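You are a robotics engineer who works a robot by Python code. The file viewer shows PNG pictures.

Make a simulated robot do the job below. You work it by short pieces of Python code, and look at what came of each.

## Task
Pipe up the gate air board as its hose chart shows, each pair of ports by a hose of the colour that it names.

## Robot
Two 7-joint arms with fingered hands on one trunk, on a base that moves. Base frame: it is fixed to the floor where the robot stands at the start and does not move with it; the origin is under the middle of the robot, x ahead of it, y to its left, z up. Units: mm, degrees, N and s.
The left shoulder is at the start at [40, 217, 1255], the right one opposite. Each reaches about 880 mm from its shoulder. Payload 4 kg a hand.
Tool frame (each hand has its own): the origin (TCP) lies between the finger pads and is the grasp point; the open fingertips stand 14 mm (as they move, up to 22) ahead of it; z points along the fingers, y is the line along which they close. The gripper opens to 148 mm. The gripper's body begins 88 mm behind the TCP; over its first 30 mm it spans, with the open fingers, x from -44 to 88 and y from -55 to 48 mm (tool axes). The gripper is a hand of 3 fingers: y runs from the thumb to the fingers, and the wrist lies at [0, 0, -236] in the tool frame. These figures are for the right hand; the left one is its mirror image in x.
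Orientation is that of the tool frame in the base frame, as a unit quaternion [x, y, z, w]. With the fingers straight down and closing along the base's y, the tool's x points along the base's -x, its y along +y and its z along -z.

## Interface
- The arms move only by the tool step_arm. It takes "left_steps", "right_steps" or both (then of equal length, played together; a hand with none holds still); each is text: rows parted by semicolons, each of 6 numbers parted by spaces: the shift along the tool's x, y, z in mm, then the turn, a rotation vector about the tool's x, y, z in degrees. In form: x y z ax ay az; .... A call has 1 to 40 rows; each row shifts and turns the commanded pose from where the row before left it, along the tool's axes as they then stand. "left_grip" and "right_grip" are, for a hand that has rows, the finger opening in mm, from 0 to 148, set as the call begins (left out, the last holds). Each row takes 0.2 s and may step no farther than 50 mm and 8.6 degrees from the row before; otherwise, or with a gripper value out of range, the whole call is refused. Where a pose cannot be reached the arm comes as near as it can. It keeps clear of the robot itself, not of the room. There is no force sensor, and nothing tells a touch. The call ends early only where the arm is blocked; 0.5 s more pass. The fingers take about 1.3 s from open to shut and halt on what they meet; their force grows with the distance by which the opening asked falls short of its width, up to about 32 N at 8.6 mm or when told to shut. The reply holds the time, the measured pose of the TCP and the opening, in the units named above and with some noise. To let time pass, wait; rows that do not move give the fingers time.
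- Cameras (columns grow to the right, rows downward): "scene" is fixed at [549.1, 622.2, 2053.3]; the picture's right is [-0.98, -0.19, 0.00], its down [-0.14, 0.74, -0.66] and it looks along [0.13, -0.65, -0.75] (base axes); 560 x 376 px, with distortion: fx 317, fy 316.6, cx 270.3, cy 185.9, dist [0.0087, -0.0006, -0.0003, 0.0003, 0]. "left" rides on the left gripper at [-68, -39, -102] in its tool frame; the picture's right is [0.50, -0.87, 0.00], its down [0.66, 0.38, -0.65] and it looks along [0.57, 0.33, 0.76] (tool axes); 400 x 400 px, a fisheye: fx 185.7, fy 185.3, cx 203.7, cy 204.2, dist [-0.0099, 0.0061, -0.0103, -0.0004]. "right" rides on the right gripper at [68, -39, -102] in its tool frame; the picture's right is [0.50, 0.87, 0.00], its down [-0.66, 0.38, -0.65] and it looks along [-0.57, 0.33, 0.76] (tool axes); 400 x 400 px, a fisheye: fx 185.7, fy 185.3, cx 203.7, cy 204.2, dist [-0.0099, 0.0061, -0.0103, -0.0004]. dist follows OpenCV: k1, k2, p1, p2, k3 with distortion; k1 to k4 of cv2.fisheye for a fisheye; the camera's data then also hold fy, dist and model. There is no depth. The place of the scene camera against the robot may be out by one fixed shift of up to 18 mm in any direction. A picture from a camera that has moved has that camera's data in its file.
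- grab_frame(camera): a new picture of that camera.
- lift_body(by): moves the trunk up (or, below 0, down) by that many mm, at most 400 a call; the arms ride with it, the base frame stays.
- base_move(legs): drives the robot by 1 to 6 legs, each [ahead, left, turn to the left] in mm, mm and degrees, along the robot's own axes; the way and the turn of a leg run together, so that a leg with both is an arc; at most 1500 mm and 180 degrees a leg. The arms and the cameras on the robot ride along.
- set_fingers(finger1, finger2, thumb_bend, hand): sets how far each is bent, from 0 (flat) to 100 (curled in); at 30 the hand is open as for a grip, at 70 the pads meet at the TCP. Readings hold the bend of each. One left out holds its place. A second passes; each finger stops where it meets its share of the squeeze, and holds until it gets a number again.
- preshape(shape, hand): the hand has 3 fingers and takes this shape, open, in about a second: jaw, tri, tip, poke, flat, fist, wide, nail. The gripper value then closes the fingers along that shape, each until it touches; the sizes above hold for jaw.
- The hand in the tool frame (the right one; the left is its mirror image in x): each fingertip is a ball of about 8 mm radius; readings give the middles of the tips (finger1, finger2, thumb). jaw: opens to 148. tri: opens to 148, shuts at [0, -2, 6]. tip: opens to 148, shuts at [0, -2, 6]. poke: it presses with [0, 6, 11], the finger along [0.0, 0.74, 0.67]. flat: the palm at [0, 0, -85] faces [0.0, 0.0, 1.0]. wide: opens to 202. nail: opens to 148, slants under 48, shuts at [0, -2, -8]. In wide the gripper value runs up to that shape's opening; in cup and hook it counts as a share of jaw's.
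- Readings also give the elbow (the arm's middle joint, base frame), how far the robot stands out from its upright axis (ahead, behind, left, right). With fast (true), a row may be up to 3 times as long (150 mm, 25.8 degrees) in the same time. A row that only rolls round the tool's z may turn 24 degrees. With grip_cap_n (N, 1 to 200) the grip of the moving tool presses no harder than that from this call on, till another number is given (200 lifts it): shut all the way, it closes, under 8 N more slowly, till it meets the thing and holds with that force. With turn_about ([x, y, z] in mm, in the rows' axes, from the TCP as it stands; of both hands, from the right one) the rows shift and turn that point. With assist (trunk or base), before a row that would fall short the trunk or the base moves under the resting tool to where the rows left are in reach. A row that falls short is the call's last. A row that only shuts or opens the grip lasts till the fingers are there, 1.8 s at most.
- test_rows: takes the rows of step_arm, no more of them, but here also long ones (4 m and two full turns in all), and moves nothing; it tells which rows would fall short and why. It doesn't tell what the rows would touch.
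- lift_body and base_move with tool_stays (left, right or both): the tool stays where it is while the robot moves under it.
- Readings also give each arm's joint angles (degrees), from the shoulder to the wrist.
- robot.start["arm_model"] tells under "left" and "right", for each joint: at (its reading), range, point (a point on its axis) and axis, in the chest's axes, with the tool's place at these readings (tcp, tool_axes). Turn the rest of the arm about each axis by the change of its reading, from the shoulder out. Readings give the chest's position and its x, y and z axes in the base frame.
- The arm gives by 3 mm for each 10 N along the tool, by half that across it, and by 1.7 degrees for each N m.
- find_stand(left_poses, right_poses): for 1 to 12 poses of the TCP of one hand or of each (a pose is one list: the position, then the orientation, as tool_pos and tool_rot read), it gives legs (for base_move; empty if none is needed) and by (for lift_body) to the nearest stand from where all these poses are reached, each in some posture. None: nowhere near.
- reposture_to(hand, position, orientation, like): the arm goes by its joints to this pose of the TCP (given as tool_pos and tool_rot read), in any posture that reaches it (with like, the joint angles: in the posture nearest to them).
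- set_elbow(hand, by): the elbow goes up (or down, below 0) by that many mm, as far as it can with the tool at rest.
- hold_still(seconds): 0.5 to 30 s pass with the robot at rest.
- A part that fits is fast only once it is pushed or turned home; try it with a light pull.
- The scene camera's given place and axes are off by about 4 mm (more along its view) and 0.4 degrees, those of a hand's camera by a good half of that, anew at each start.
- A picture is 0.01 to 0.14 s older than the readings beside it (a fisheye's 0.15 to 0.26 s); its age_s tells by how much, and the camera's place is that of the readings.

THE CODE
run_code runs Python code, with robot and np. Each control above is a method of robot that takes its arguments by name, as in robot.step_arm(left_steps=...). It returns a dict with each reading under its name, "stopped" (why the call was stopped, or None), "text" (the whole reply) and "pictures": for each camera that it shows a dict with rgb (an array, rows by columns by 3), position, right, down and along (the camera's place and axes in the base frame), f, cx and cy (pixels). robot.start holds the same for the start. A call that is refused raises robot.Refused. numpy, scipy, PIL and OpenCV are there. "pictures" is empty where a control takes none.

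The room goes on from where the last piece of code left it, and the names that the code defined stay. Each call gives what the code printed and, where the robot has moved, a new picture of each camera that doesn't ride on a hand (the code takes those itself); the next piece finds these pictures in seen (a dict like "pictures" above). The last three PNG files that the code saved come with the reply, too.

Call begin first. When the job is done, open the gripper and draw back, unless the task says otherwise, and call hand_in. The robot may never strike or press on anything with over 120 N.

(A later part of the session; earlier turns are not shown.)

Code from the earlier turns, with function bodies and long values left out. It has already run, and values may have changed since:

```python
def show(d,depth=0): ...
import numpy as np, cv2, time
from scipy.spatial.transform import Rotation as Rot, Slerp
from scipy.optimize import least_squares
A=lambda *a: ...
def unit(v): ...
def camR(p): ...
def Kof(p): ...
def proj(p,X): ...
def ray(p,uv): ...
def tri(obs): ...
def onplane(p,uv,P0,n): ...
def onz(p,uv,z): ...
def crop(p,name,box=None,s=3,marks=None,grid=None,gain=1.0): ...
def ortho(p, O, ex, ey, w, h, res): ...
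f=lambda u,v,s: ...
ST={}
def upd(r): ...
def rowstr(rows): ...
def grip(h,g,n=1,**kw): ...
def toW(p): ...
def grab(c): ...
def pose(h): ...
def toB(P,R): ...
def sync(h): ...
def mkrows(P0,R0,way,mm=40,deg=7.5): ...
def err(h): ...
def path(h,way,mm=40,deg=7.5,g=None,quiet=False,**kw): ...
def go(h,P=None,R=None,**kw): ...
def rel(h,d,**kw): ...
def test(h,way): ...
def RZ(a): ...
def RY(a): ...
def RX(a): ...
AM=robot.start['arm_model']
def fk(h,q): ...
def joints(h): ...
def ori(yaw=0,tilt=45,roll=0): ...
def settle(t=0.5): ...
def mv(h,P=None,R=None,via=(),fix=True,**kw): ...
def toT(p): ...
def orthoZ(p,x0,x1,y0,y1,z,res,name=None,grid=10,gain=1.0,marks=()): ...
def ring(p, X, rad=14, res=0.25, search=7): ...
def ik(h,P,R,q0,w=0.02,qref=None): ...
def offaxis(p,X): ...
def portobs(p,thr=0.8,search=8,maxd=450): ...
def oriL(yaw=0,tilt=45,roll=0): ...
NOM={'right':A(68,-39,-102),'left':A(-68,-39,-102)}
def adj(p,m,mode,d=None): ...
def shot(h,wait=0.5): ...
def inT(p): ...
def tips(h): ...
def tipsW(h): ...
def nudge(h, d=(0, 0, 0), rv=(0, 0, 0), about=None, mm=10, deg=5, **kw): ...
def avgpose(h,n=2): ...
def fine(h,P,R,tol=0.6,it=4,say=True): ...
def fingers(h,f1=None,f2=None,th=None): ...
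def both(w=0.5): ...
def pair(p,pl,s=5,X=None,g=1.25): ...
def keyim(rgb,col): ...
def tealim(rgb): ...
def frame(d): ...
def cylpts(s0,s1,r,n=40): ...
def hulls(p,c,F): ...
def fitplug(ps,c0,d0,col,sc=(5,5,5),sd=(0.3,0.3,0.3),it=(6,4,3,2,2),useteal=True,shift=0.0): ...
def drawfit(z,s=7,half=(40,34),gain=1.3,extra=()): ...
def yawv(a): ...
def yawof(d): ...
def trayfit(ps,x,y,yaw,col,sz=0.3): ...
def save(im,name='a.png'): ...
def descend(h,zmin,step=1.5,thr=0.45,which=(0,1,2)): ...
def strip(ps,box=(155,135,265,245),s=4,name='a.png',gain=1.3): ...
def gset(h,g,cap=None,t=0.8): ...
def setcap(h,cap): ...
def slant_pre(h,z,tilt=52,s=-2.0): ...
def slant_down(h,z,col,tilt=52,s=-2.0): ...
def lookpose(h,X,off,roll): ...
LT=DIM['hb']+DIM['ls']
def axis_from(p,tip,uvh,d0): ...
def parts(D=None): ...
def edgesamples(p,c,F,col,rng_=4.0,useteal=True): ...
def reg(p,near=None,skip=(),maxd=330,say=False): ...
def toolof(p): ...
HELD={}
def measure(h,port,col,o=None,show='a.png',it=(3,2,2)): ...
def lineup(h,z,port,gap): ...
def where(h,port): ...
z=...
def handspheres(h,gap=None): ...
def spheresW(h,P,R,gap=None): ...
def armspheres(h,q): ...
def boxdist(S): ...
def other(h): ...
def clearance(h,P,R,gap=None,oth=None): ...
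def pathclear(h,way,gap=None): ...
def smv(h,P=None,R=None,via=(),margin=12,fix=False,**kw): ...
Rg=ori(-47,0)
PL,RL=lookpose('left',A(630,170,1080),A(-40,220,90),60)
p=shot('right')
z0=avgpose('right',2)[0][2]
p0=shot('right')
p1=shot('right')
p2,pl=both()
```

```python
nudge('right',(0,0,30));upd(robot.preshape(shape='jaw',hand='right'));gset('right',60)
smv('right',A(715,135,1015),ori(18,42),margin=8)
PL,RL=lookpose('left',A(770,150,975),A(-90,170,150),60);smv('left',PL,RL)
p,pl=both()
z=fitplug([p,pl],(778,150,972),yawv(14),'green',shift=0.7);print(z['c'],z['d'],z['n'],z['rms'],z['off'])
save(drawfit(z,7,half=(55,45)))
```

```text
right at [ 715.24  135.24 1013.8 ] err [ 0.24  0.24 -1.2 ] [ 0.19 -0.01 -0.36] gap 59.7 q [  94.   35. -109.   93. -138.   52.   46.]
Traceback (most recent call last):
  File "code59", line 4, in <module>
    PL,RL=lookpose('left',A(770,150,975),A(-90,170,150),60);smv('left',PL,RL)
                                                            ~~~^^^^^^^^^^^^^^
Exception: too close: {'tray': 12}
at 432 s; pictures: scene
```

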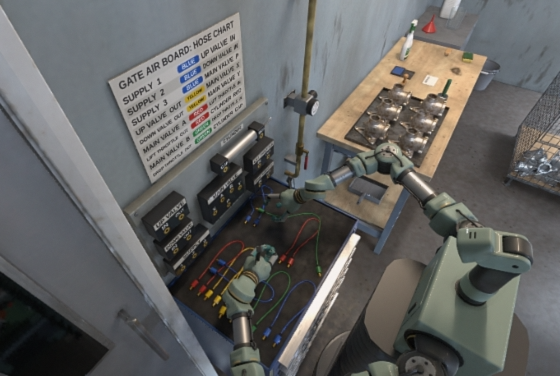

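```python
def lookpose(h,X,off,roll,beta=0):
    d=-unit(off);R=ori(yawof(d),np.degrees(np.arccos(-d[2])),roll)
    u=unit(NOM[h]*A(1,1,0));R=R*Rot.from_rotvec(np.cross([0,0,1],u)*beta,degrees=True)
    return A(X)+A(off)-R.apply(NOM[h]),R
PL,RL=lookpose('left',A(770,150,975),A(-90,170,150),60,18);print(PL);smv('left',PL,RL)
p,pl=both()
z=fitplug([p,pl],(778,150,972),yawv(14),'green',shift=0.7);print(z['c'],z['d'],z['n'],z['rms'],z['off'])
save(drawfit(z,7,half=(55,45)))
```

```text
[ 712.24  258.84 1016.51]
Traceback (most recent call last):
  File "code60", line 6, in <module>
    PL,RL=lookpose('left',A(770,150,975),A(-90,170,150),60,18);print(PL);smv('left',PL,RL)
                                                                         ~~~^^^^^^^^^^^^^^
Exception: too close: {'tray': 12}
at 432 s; pictures: none, as the robot has not moved
```

```python
smv('left',PL+A(0,0,30),RL)
p,pl=both()
z=fitplug([p,pl],(778,150,972),yawv(14),'green',shift=0.7);print(z['c'],z['d'],z['n'],z['rms'],z['off'])
save(drawfit(z,7,half=(55,45)))
```

```text
left at [ 709.86  256.18 1047.  ] err [-2.38 -2.66  0.49] [-0.11  0.14  0.24] gap 0.0 q [  72.   28.  -82.   77.  -74.   23. -106.]
[769.82 145.33 973.15] [0.97 0.19 0.14] [(42, 22), (30, 18)] 0.5301792305869948 [[ 0.    0.  ]
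 [-0.18 -0.63]]
at 434 s; pictures: scene, a.png
```

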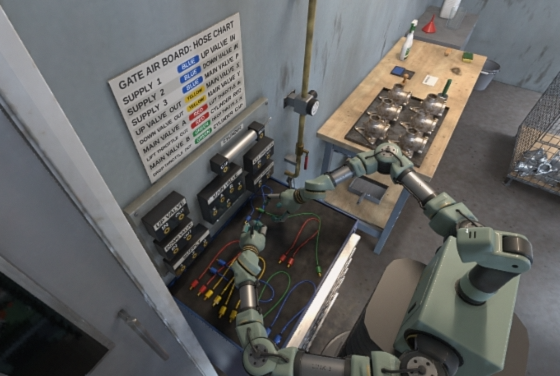

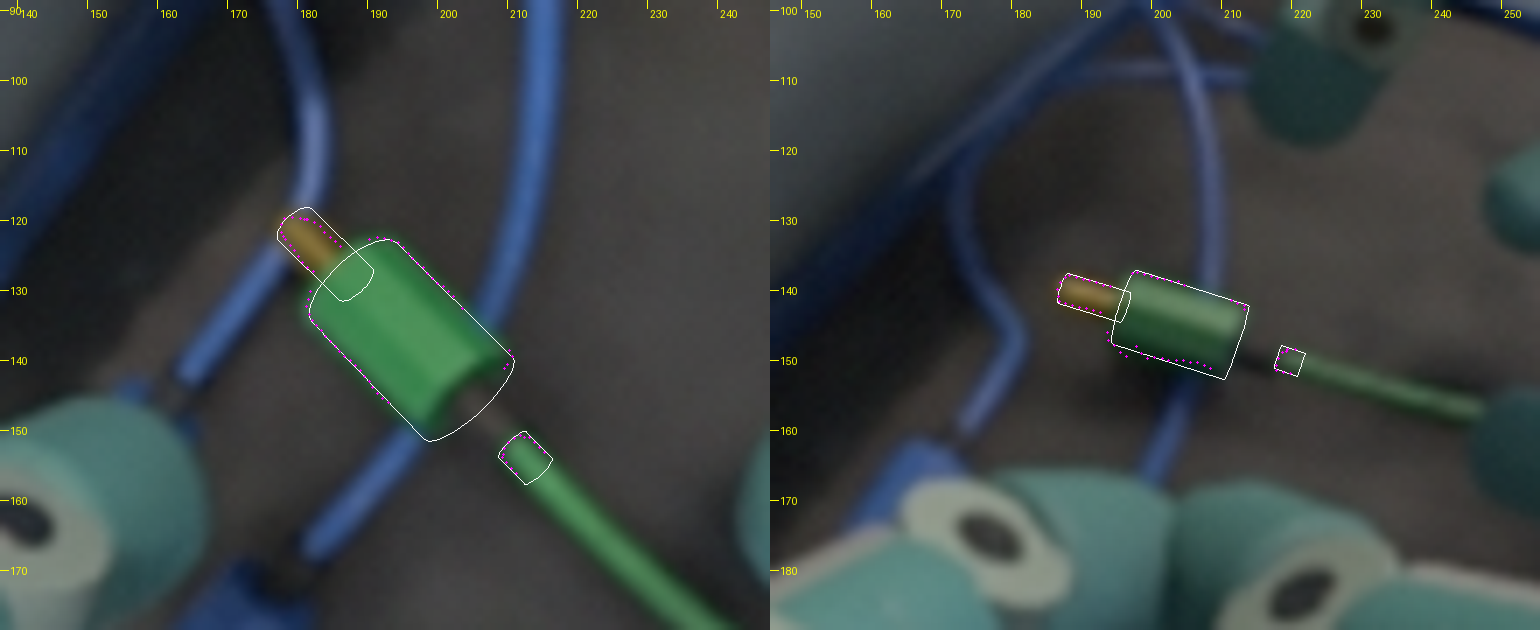

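```python
def press(h,zfloor,lag=1.6,step=1.2):
    # step down until the measured height falls behind the commanded one
    z0=avgpose(h,3)[0][2];k=0
    while z0-step*k>zfloor:
        k+=1;nudge(h,(0,0,-step));zz=avgpose(h,2)[0][2]
        if zz-(z0-step*k)>lag: break
    print('pressed: z %.1f lag %.1f'%(zz,zz-(z0-step*k)))
Rg=ori(yawof(z['d']),40);pin=z['c']-23*z['d'];pin[2]=969;Pg=pin-Rg.apply([0,6,6]);print(Pg)
gset('right',22)
mv('right',Pg+A(0,0,20),Rg,fix=False);fine('right',Pg+A(0,0,7),Rg,tol=0.9,it=3)
gset('right',12,t=1)
press('right',Pg[2]-4);I=[pair(*both())]
gset('right',0,cap=6,t=1);I.append(pair(*both()));print(tips('right').ravel())
nudge('right',(-25,-5,12),mm=6);I.append(pair(*both()));save(np.hstack(I))
```

```text
[748.2  141.14 977.45]
right at [748.2  140.61 996.7 ] err [ 0.   -0.53 -0.75] [0.03 0.4  0.32] gap 23.5 q [  92.   28. -109.   82. -135.   54.   46.]
right fine [748.8  140.98 984.9 ] left [-0.6   0.16 -0.45] 1
pressed: z 981.7 lag 2.8
[  8.6   2.5   5.   -7.4   2.2   5.3   0.4 -11.2   4.5]
at 455 s; pictures: scene, a.png
```

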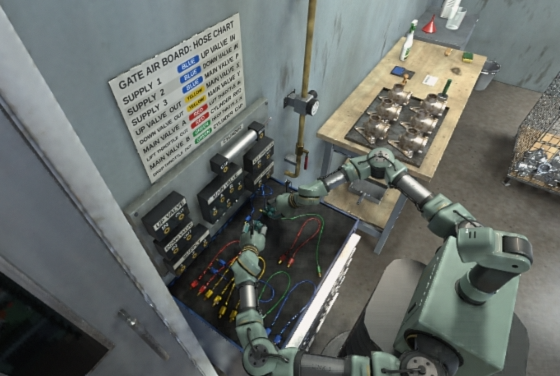

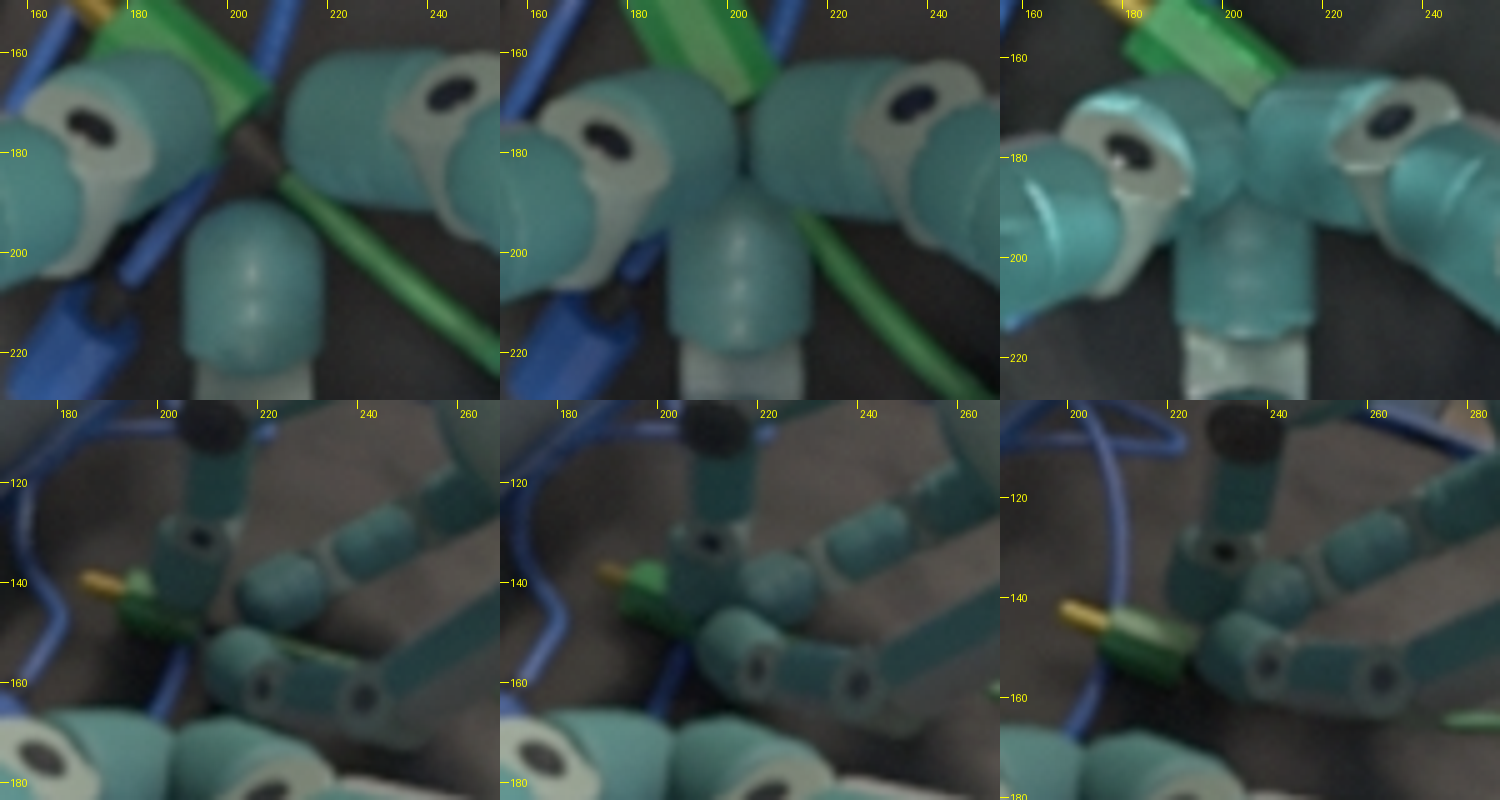

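```python
nudge('right',(-30,-3,0),mm=6);p,pl=both();save(pair(p,pl,s=6));print(tips('right').ravel(),pose('right')[0])
```

```text
[ 6.   3.2  7.4 -6.   2.8  6.8 -0.3 -7.8  5.5] [695.37 134.85 991.3 ]
at 458 s; pictures: scene, a.png
```

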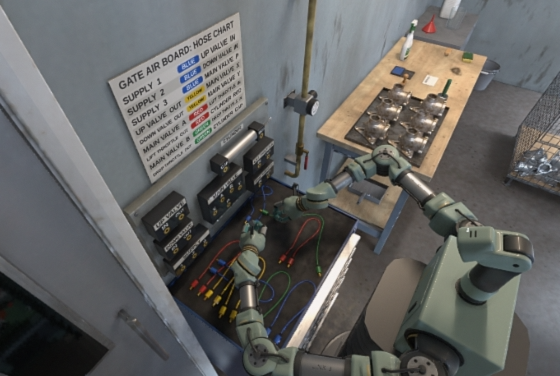

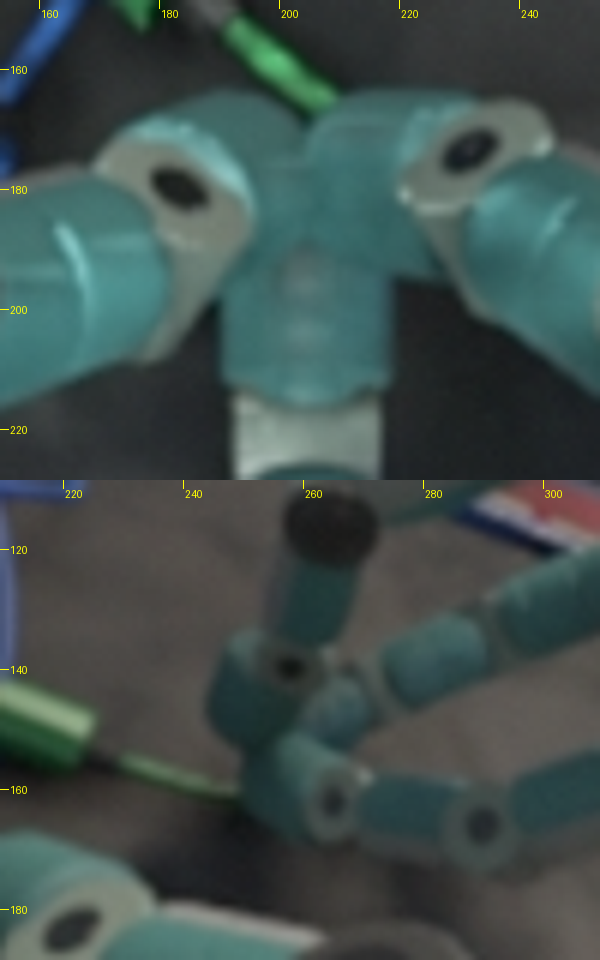

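```python
def slant_pre(h,z,tilt=52,s=-4.0):
    R=ori(yawof(z['d']),tilt);c=z['c'].copy();c[2]=969.5;return c+s*yawv(yawof(z['d']))-R.apply([0,7.5,6]),R
def slant_down(h,z,col,tilt=52,s=-4.0):
    P,R=slant_pre(h,z,tilt,s)
    gset(h,40,cap=12)
    smv(h,P+A(0,0,30),R,margin=5)
    fine(h,P+A(0,0,24),R,tol=2,it=1,say=False);nudge(h,(0,0,-8))
    p=shot(h);z=trayfit([p],*z['c'][:2],yawof(z['d']),col);save(drawfit(z),'fit.png');P,R=slant_pre(h,z,tilt,s)
    gset(h,28)
    fine(h,P+A(0,0,7),R,tol=0.9,it=3)
    gset(h,20,t=1.0)
    d=P-avgpose(h,2)[0];nudge(h,d+A(0,0,-1.5),mm=3);print('down',avgpose(h,2)[0]-P)
    return z
def slant_close(h):
    gset(h,0,cap=6,t=1);print('closed',tips(h).ravel(),ST[h+'_bend'])
    fingers(h,80,80);setcap(h,14);fingers(h,80,80)
nudge('right',(0,0,15));gset('right',50)
p,pl=both()
z=fitplug([p,pl],(748,141,969),yawv(12),'green',shift=0.7);print(z['c'],z['d'],z['n'],z['rms'],z['off']);save(drawfit(z),'b.png')
```

```text
[753.01 143.84 969.18] [0.97 0.14 0.22] [(45, 23), (34, 18)] 0.5437921650171798 [[ 0.    0.  ]
 [-0.04 -0.44]]
at 461 s; pictures: scene, b.png
```

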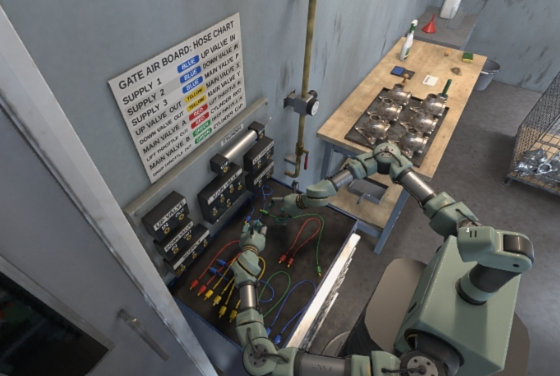

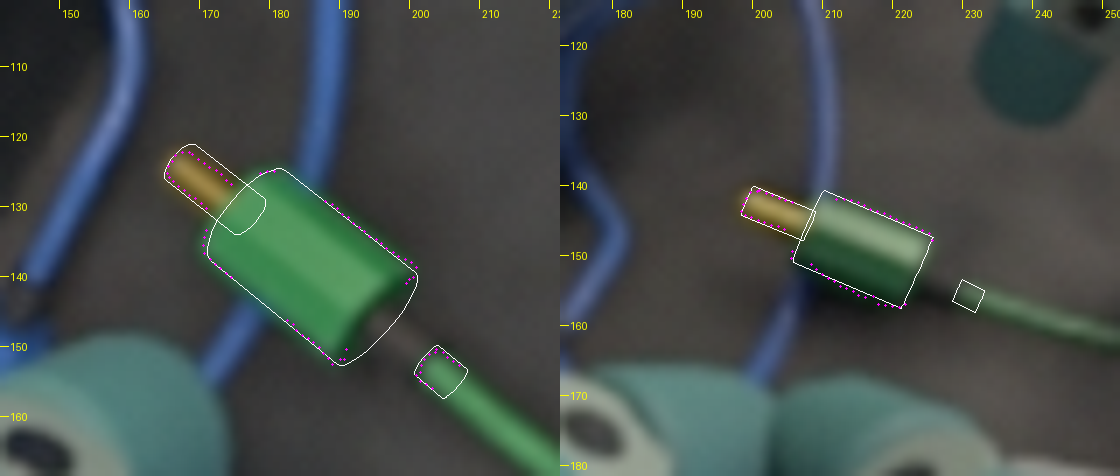

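```python
z=slant_down('right',z,'green');I=[pair(*both())]
slant_close('right');I.append(pair(*both()))
nudge('right',(-15,0,20),mm=5);I.append(pair(*both()));save(np.hstack(I));print(tips('right').ravel())
```

```text
right at [ 749.56  142.51 1011.8 ] err [ 0.62 -0.74  2.7 ] [-0.13 -0.07 -0.05] gap 40.6 q [  88.   31. -106.   91. -162.   58.   64.]
plug [753.85 145.1  968.64] yaw 11.0 [(32, 27)] rms 0.93
right fine [749.85 144.37 985.4 ] left [-0.03 -0.06  0.7 ] 1
down [-0.16  1.01 -1.45]
closed [ 13.7   7.    5.9 -12.    5.4   6.2   0.6 -11.9   4.4] [66.0, 67.0, 67.0]
right bend [65.0, 66.0, 67.0] tips [[14.2, 6.5, 6.3], [-13.7, 5.2, 6.9], [0.6, -11.9, 4.4]]
right bend [66.0, 67.0, 67.0] tips [[13.3, 5.6, 5.2], [-13.1, 4.4, 5.6], [0.6, -11.9, 4.4]]
[ 13.3   5.6   5.2 -13.1   4.4   5.6   0.6 -11.9   4.4]
at 483 s; pictures: scene, fit.png, a.png
```

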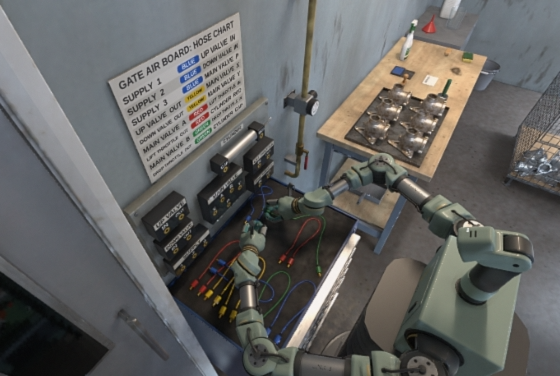

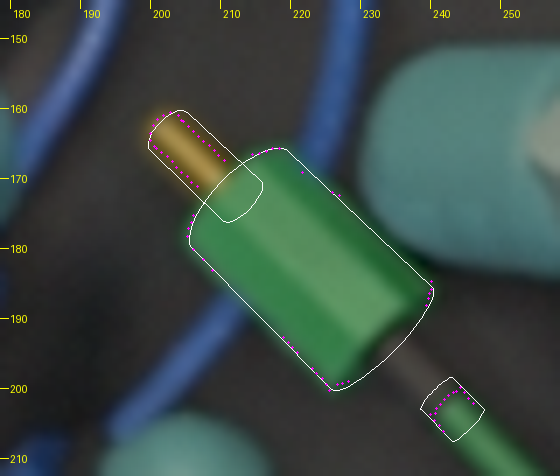

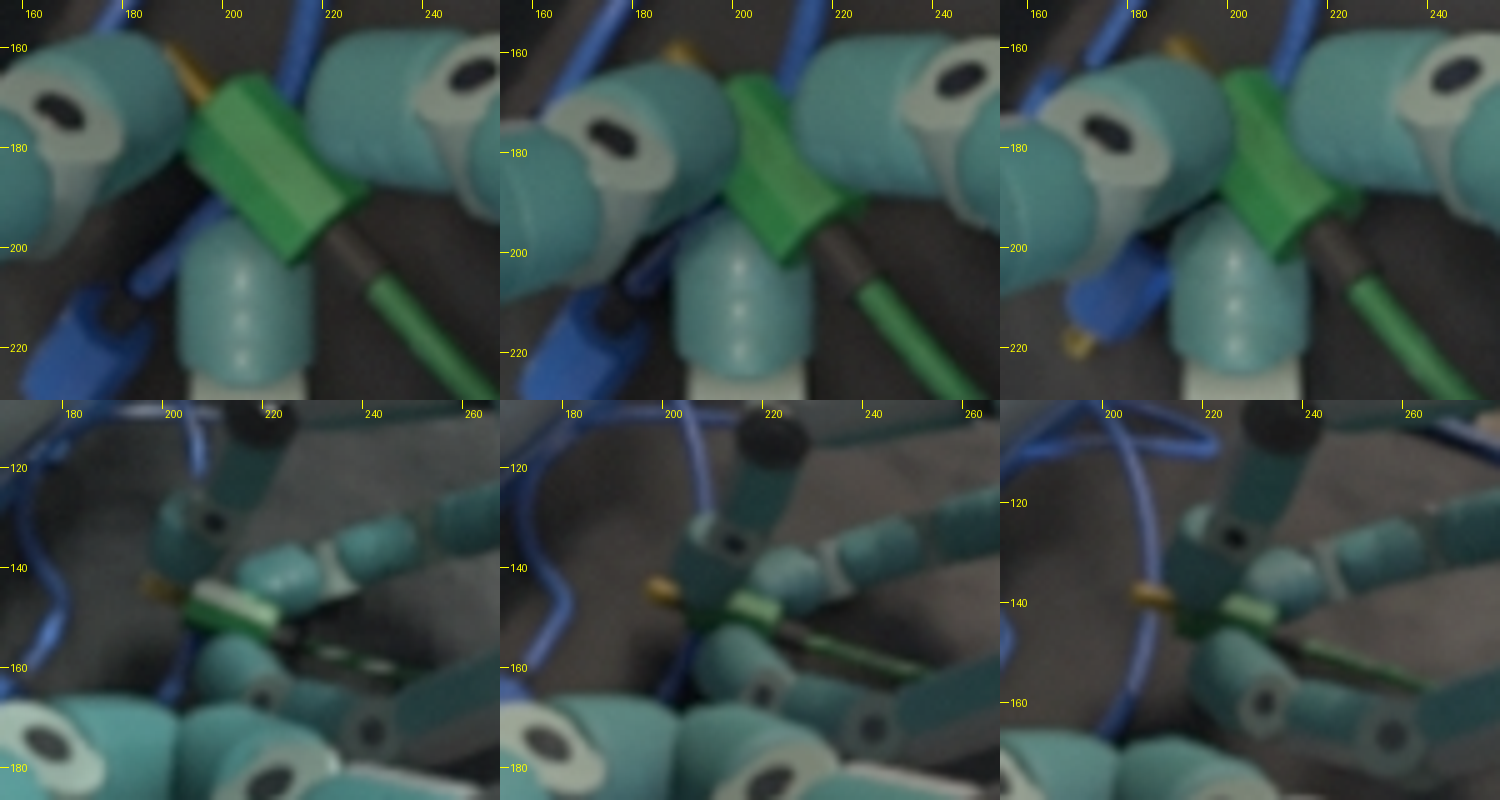

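```python
smv('left',A(620,400,1100),ori(-85,75,30))
smv('right',A(620,190,1055),ori(75,52),via=[(A(680,145,1030),ori(25,52))],mm=15,deg=4)
P,R=pose('right');HELD.update(c=A(0,5,9.5),d=unit([0,-0.72,0.69]))
def axial(d,roll=0): return ori(yawof(d),np.degrees(np.arccos(-unit(d)[2])),roll)
dW=R.apply(HELD['d']);tipW=P+R.apply(HELD['c']+LT*HELD['d']);print(dW,tipW)
RL=axial(-dW,0);gset('left',40)
smv('left',tipW+dW*35,RL)
def measure2(h,col,it=(4,3,2,2),show='a.png',sc=3,sd=.15):
    po=shot(other(h));ph=shot(h,0)
    P,R=toolof(ph);z=fitplug([ph,po],P+R.apply(HELD['c']),R.apply(HELD['d']),col,it=it,sc=(sc,)*3,sd=(sd,)*3,shift=1.0)
    HELD['c']=R.inv().apply(z['c']-P);HELD['d']=R.inv().apply(z['d']);HELD['tip']=HELD['c']+LT*HELD['d']
    print('c',z['c'],'d',z['d'],z['n'],'rms %.2f'%z['rms'],'off',z['off'][1],'| held',HELD['c'],HELD['d'])
    if show: save(drawfit(z,7,half=(50,45)),show)
    return z
z=measure2('right','green')
```

```text
left at [ 619.73  400.49 1099.4 ] err [-0.27  0.49 -0.6 ] [-0.2  -0.08  0.07] gap 0.0 q [  67.   45.  -68.   77.  -54.   68. -128.]
right at [ 619.48  190.47 1057.  ] err [-0.52  0.47  2.  ] [0.08 0.15 0.18] gap 7.2 q [  91.   44. -102.   91.  -62.   43.  -62.]
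[0.25 0.96 0.14] [ 627.02  219.04 1050.86]
left at [ 639.06  250.18 1058.3 ] err [ 3.16 -2.34  2.41] [ 0.31 -0.02 -0.26] gap 38.9 q [  74.    9.  -78.   26.  -56.  105. -134.]
c [ 622.78  193.14 1049.15] d [0.29 0.95 0.08] [(16, 17), (12, 7)] rms 0.51 off [0.15 1.01] | held [1.06 3.08 7.86] [ 0.03 -0.67  0.74]
at 492 s; pictures: scene, a.png
```

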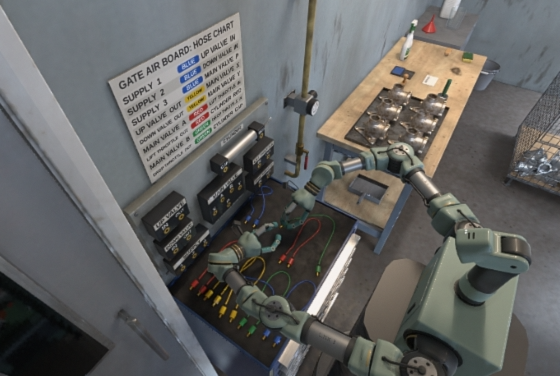

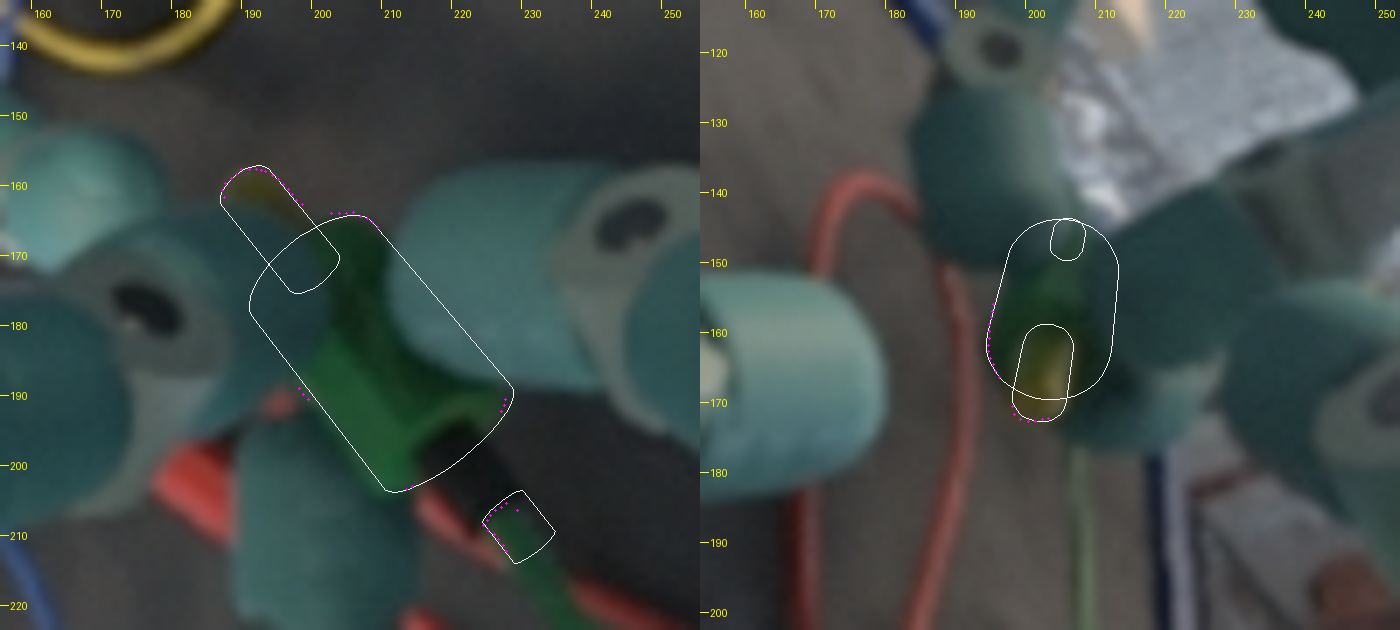

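```python
for yawp,tl in((85,82),(75,82),(70,70)):
  for roll in(60,0,-60):
    q,e=ik('left',A(540,265,1075),ori(yawp-180,tl,roll),A(70,40,-70,80,-60,70,-130));print(yawp,tl,roll,q.round(),e.round(1))
for yawp,tl in((85,52),(85,90),(75,52),(75,90),(70,100)):
    q,e=ik('right',A(540,235,1075),ori(yawp,tl,0),joints('right'));print('R',yawp,tl,q.round(),e.round(1),fk('right',q)[2][3].round())
```

```text
85 82 60 [  57.   34.  -62.   89.  -59.   59. -151.] 0.0
85 82 0 [ 63.  37. -73.  89. -46.  54. -97.] 0.0
85 82 -60 [ 74.  38. -91.  89. -25.  49. -50.] 0.0
75 82 60 [  61.   30.  -65.   77.  -58.   76. -164.] 0.0
75 82 0 [  66.   31.  -74.   77.  -49.   72. -108.] 0.0
75 82 -60 [ 73.  32. -88.  77. -35.  69. -55.] 0.0
70 70 60 [  70.   29.  -72.   76.  -65.   81. -161.] 0.0
70 70 0 [  74.   29.  -80.   76.  -57.   78. -104.] 0.0
70 70 -60 [ 80.  30. -91.  76. -45.  73. -49.] 0.0
R 85 52 [  95.   44. -103.  104.  -65.   42.  -57.] 0.0 [ 359. -170. 1269.]
R 85 90 [  52.   45.  -65.   95.  -37.   47. -104.] 0.0 [ 303. -175. 1093.]
R 75 52 [ 100.   45. -111.  112.  -76.   28.  -31.] 0.0 [ 352. -175. 1292.]
R 75 90 [ 46.  47. -60. 105. -42.  30. -91.] 0.0 [ 278. -186. 1076.]
R 70 100 [ 31.  40. -44. 105. -42.  30. -99.] 0.0 [ 243. -157. 1013.]
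at 492 s; pictures: none, as the robot has not moved
```

```python
def swivel(h,P,R,q0,zs=(-220,-160,-100,-40,20,80)):
    out=[];lo,hi=A(AM[h]['range']).T;sh=fk(h,q0)[2][1]
    for dz in zs:
        def fn(q):
            p,r,pts,_=fk(h,q);return np.r_[p-P,4*(r*R.inv()).as_rotvec(degrees=True),0.1*(pts[3][2]-sh[2]-dz),0.002*(q-q0)]
        s=least_squares(fn,np.clip(q0,lo+3.1,hi-3.1),bounds=(lo+3,hi-3),max_nfev=60)
        out.append((dz,s.x.round().astype(int).tolist(),round(float(np.linalg.norm(s.fun[:6])),1)))
    return out
for y,zz in((62,1105),(122,1105),(300,1200),(300,1346),(450,1105)):
    for q0 in (A(80,30,-75,86,-140,60,30),A(66,30,-56,90,60,-70,-120)):
        print(y,zz,swivel('right',A(765,y,zz),ori(1,85),q0,(-200,-120,-40,40)))
```

```text
62 1105 [(-200, [37, -20, 32, 92, -161, 48, -72], 40.6), (-120, [37, -20, 32, 92, -161, 48, -72], 40.6), (-40, [37, -20, 32, 92, -161, 48, -72], 40.7), (40, [37, -20, 32, 92, -161, 48, -72], 40.7)]
62 1105 [(-200, [48, 33, -47, 98, 5, -58, -104], 0.0), (-120, [65, 41, -75, 98, 4, -63, -77], 0.0), (-40, [84, 41, -105, 98, 6, -68, -54], 0.0), (40, [101, 33, -133, 98, 9, -73, -29], 0.0)]
122 1105 [(-200, [33, -20, 22, 91, -161, 40, -63], 48.8), (-120, [34, -20, 22, 91, -161, 40, -63], 48.8), (-40, [34, -20, 22, 91, -161, 40, -63], 48.8), (40, [34, -20, 22, 90, -161, 40, -63], 48.8)]
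122 1105 [(-200, [51, 27, -52, 97, 3, -66, -98], 0.0), (-120, [67, 33, -79, 97, 7, -72, -73], 0.0), (-40, [84, 33, -105, 97, 11, -76, -51], 0.0), (40, [100, 25, -132, 97, 17, -80, -28], 0.0)]
300 1200 [(-200, [121, -11, -144, 82, -161, 70, 115], 25.8), (-120, [121, -11, -144, 82, -161, 70, 115], 25.6), (-40, [121, -11, -144, 83, -161, 69, 115], 25.6), (40, [121, -11, -144, 83, -161, 69, 115], 25.5)]
300 1200 [(-200, [52, -8, -35, 87, -4, -77, -120], 0.0), (-120, [69, 6, -64, 87, 14, -88, -87], 0.0), (-40, [84, 10, -86, 87, 26, -91, -66], 0.0), (40, [98, 8, -108, 87, 36, -89, -48], 0.0)]
300 1346 [(-200, [126, 2, -124, 82, -161, 70, 91], 7.3), (-120, [126, 1, -125, 82, -161, 70, 92], 6.0), (-40, [127, 1, -126, 83, -161, 70, 93], 4.6), (40, [127, 1, -127, 83, -161, 69, 95], 3.1)]
300 1346 [(-200, [66, -20, -18, 84, 0, -85, -136], 1.2), (-120, [66, -20, -18, 84, 0, -85, -136], 0.1), (-40, [81, 1, -53, 84, 27, -95, -98], 0.0), (40, [95, 8, -76, 84, 40, -93, -79], 0.0)]
450 1105 [(-200, [102, -20, -133, 59, -161, 65, 100], 46.5), (-120, [103, -20, -133, 59, -161, 65, 101], 46.5), (-40, [103, -20, -134, 60, -161, 65, 101], 46.5), (40, [103, -20, -134, 60, -161, 66, 101], 46.4)]
450 1105 [(-200, [61, -20, -61, 52, -16, -71, -84], 1.5), (-120, [68, -18, -77, 51, 0, -77, -72], 0.0), (-40, [85, -19, -113, 51, 31, -81, -48], 0.0), (40, [89, -20, -120, 53, 36, -80, -44], 2.2)]
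at 492 s; pictures: none, as the robot has not moved
```

```python
smv('left',A(580,370,1090),ori(-90,82,30),via=[(A(650,300,1070),pose('left')[1])],margin=5)
Rs=ori(90,50);smv('right',A(550,235,1075)-Rs.apply(HELD['c']),Rs,mm=15,deg=4)
P,R=pose('right');dW=R.apply(HELD['d']);cW=P+R.apply(HELD['c'])
RL=axial(-dW,60);gset('left',30)
smv('left',cW+dW*55,RL)
z=measure2('right','green')
```

```text
Traceback (most recent call last):
  File "code69", line 2, in <module>
    smv('left',A(580,370,1090),ori(-90,82,30),via=[(A(650,300,1070),pose('left')[1])],margin=5)
    ~~~^^^^^^^^^^^^^^^^^^^^^^^^^^^^^^^^^^^^^^^^^^^^^^^^^^^^^^^^^^^^^^^^^^^^^^^^^^^^^^^^^^^^^^^^
Exception: left hand would fall short: row 1 (row 1: the arm is stretched; short by 9.0 mm and 0.0 degrees; another posture of the arm reaches the last pose; with assist the robot looks for a place from which the rows are in reach)
at 492 s; pictures: scene
```

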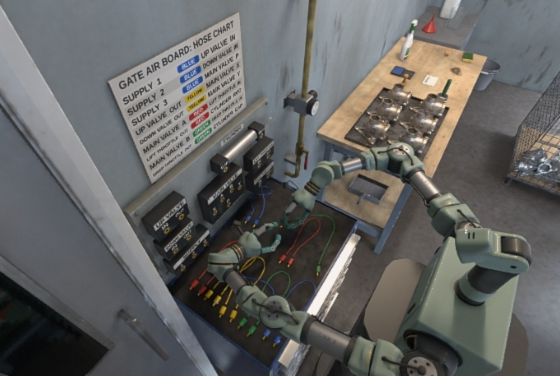

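```python
smv('left',A(570,370,1090),ori(-90,82,30),via=[(A(620,300,1070),pose('left')[1])],margin=5)
Rs=ori(90,50);smv('right',A(550,235,1075)-Rs.apply(HELD['c']),Rs,mm=15,deg=4)
P,R=pose('right');dW=R.apply(HELD['d']);cW=P+R.apply(HELD['c'])
RL=axial(-dW,60);gset('left',30)
smv('left',cW+dW*55,RL)
z=measure2('right','green')
```

```text
left at [ 565.65  375.13 1088.4 ] err [-4.35  5.13 -1.6 ] [0.11 0.08 0.57] gap 38.9
left at [ 565.65  375.13 1088.4 ] err [-4.35  5.13 -1.6 ] [0.11 0.08 0.57] gap 38.9 q [  59.   46.  -64.   86.  -49.   65. -130.]
right at [ 548.1  229.3 1082.3] err [-0.84 -1.66 -0.11] [-0.02  0.03  0.03] gap 7.0 q [  95.   42. -100.   98.  -63.   52.  -67.]
left at [ 547.58  286.13 1077.6 ] err [-3.21 -2.14  0.49] [-0.18 -0.19 -0.31] gap 29.9 q [  52.   36.  -57.   89.  -54.   58. -156.]
c [ 547.46  234.02 1072.82] d [0.1  0.99 0.09] [(11, 10), (16, 6)] rms 0.77 off [-1.   -0.55] | held [-0.17  3.7   9.16] [ 0.1  -0.71  0.7 ]
at 500 s; pictures: scene, a.png
```

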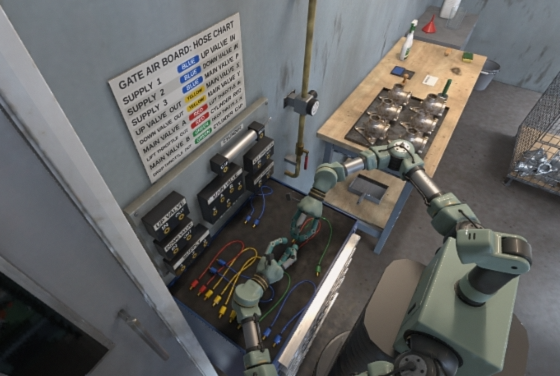

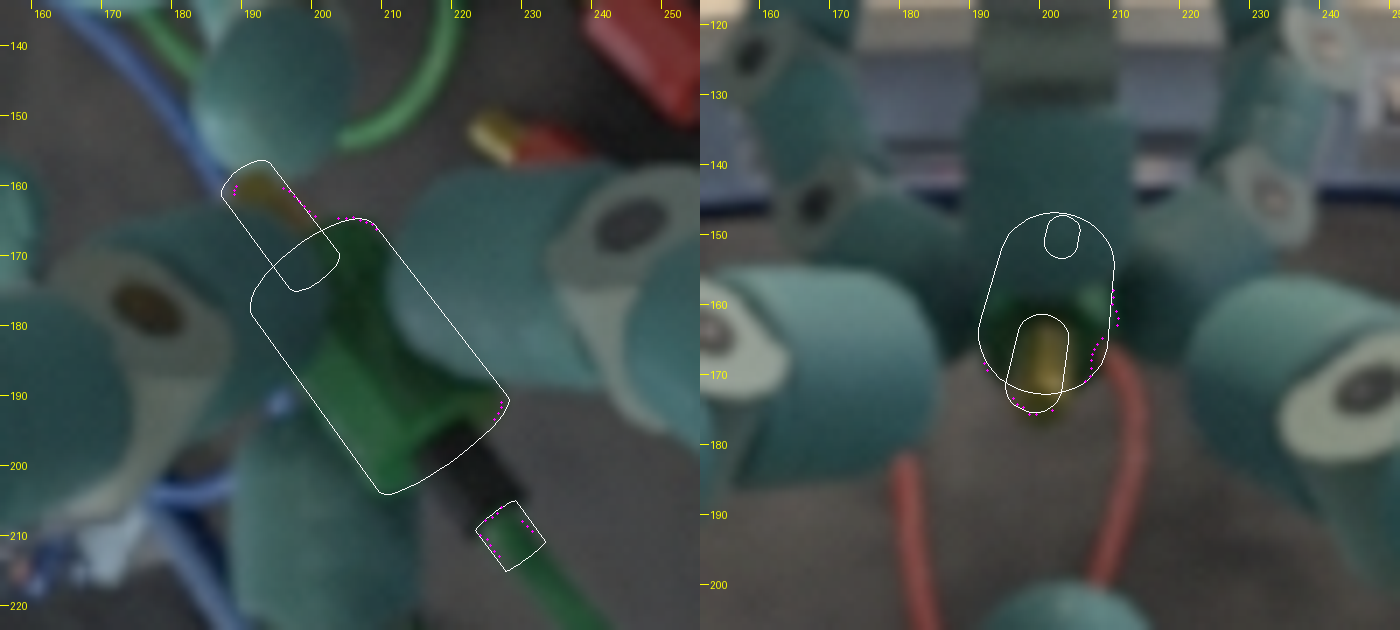

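```python
def tip_in(z,i):
    p=z['ps'][i];M=camR(p);dist=np.linalg.norm(z['tip']-p['position'])
    X=z['tip']+(M[:,0]*z['off'][i][0]+M[:,1]*z['off'][i][1])*dist/185.5
    P,R=toolof(p);return R.inv().apply(X-P)
t=tip_in(z,1);print(t)
gset('left',18)
P,R=pose('left');nudge('left',R.apply(t-A(0,0,5)),mm=8)
z=measure2('right','green',it=(2.5,2));t=tip_in(z,1);print(t,tips('left').ravel())
```

```text
[-0.01  3.57 28.38]
c [ 547.1   233.69 1073.24] d [0.08 1.   0.04] [(5, 6), (6, 11)] rms 0.57 off [-1.63 -1.24] | held [-0.46  3.6   8.68] [ 0.07 -0.67  0.74]
[ 3.12 -1.99  5.34] [-15.5   8.7   5.9  13.7   8.8   5.3   0.6 -17.4   5.8]
at 504 s; pictures: scene, a.png
```

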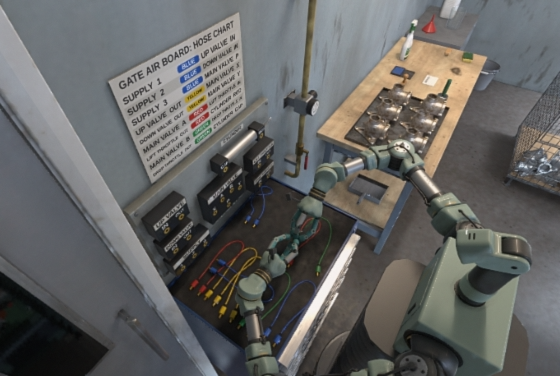

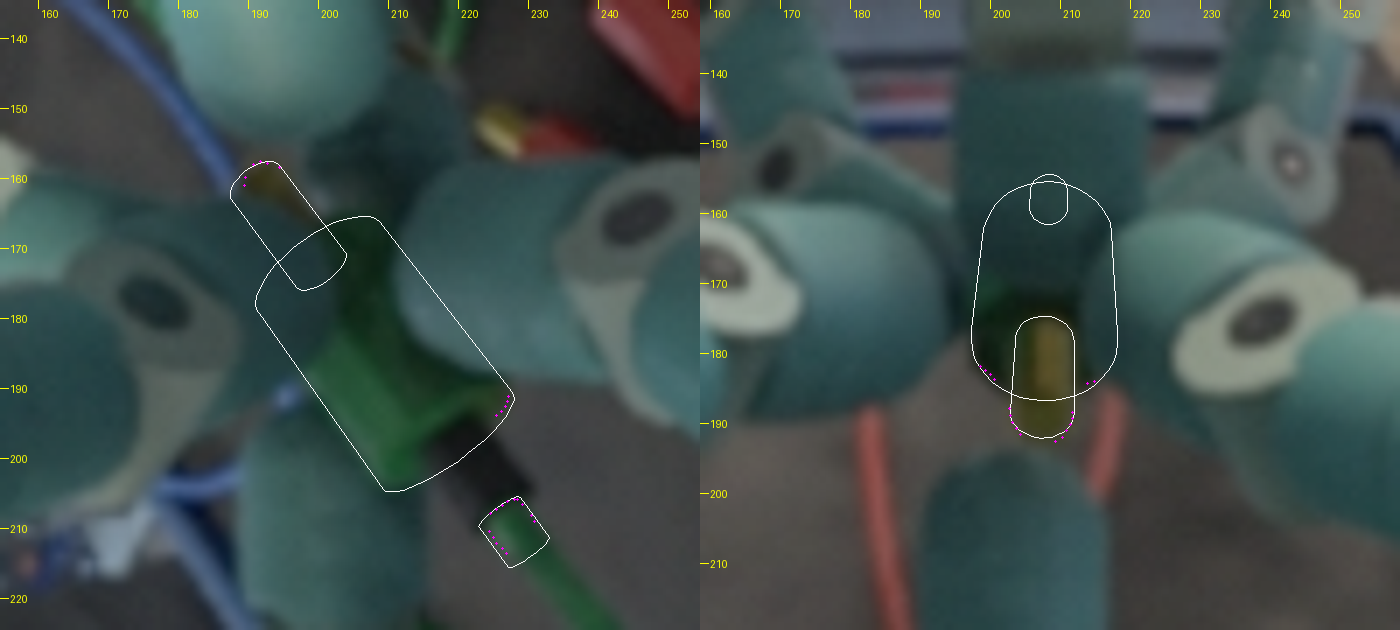

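```python
P,R=pose('left');nudge('left',R.apply(t-A(0,0,0.5)),mm=3)
z=measure2('right','green',it=(2.5,2));t=tip_in(z,1);print(t,tips('left').ravel(),tips('right').ravel())
```

```text
c [ 547.43  233.63 1073.48] d [0.07 1.   0.05] [(8, 0), (7, 10)] rms 0.72 off [-1.27 -0.05] | held [-0.16  3.39  8.41] [ 0.06 -0.68  0.73]
[-0.63 -0.54 -0.13] [-15.5   8.7   5.9  13.7   8.8   5.3   0.6 -17.4   5.8] [ 13.3   5.6   5.2 -13.1   4.4   5.6   1.3 -10.9   5.3]
at 505 s; pictures: scene, a.png
```

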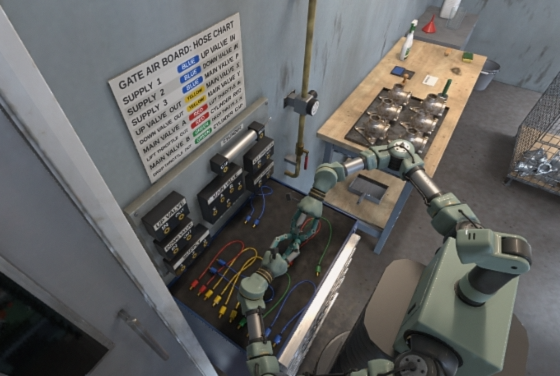

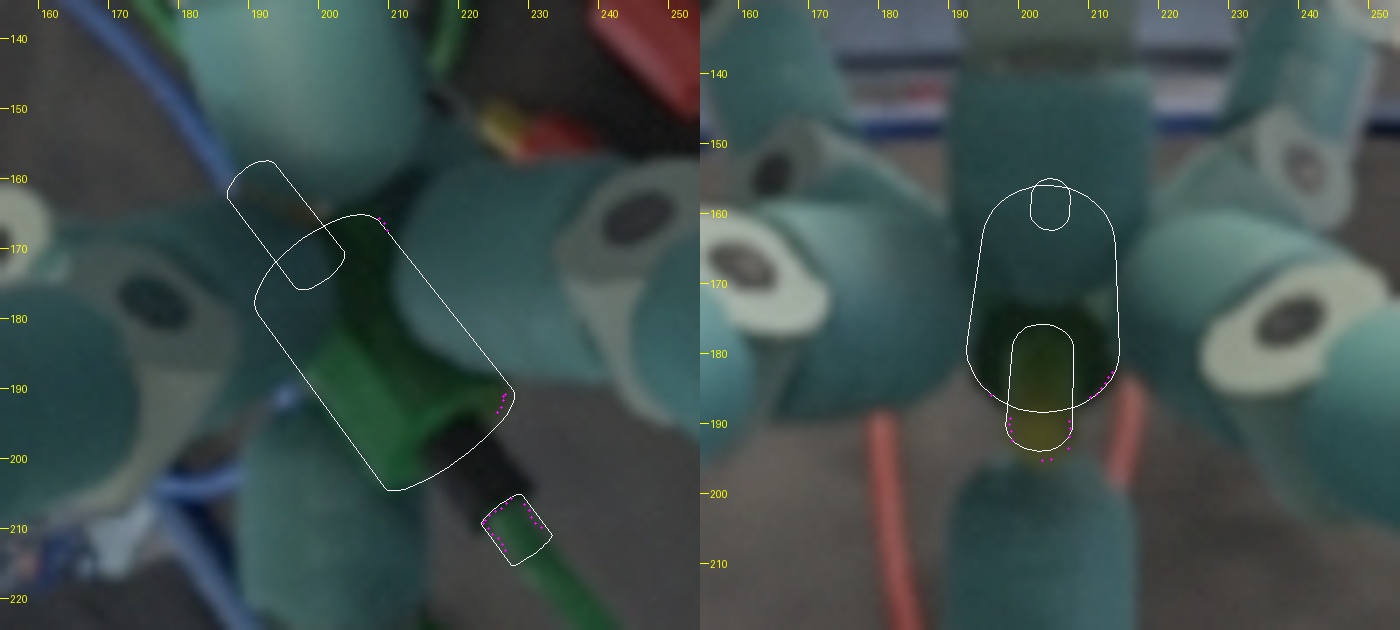

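```python
def pair2(s=4,g=1.5):
    pl=shot('left');p=shot('right',0)
    return np.vstack([np.array(crop(v,None,(150,130,260,240),s=s,grid=20,gain=g)) for v in(p,pl)])
gset('left',0,cap=6,t=1);I=[pair2()];print(tips('left').ravel(),tips('right').ravel())
gset('left',0,cap=16,t=0.5);I.append(pair2());print(tips('left').ravel(),tips('right').ravel())
save(np.hstack(I))
```

```text
[-8.8  5.3  6.   7.5  3.4  5.5 -0.5 -9.1  6.5] [ 13.3   5.6   5.2 -13.9   5.5   5.8   1.3 -10.9   5.3]
[-9.6  6.1  7.1  7.7  4.4  6.  -0.1 -8.   4.9] [ 12.5   6.3   5.3 -13.8   5.9   5.5   1.3 -10.9   5.3]
at 509 s; pictures: scene, a.png
```

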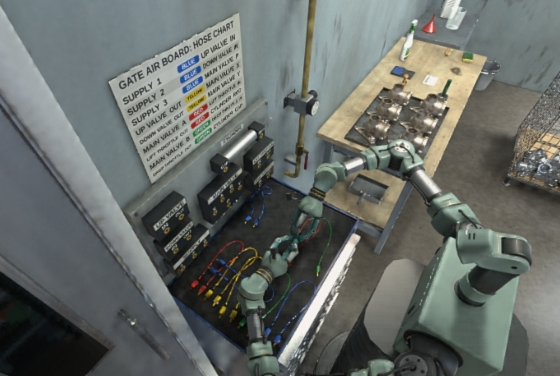

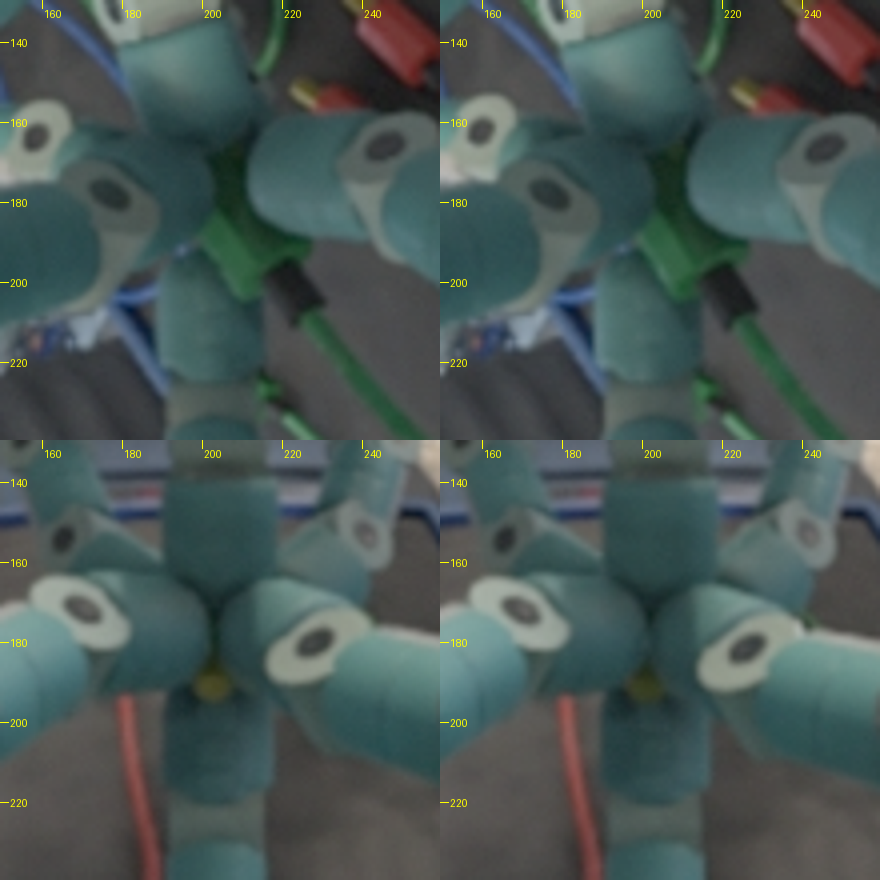

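```python
fingers('right',61,61,64);I=[pair2()];print(tips('left').ravel())
settle(2);I.append(pair2());save(np.hstack(I))
zz=measure2('right','green',it=(4,3,2),show='b.png')
```

```text
right bend [61.0, 61.0, 64.0] tips [[20.4, 12.3, 5.7], [-20.7, 11.4, 5.9], [-0.2, -19.1, 6.5]]
[-9.6  6.1  7.1  7.7  4.4  6.  -0.1 -8.   4.9]
c [ 546.03  233.19 1071.1 ] d [0.21 0.97 0.13] [(20, 0), (0, 7)] rms 0.45 off [0.14 0.38] | held [-1.54  5.57  9.67] [ 0.21 -0.72  0.66]
at 514 s; pictures: scene, a.png, b.png
```

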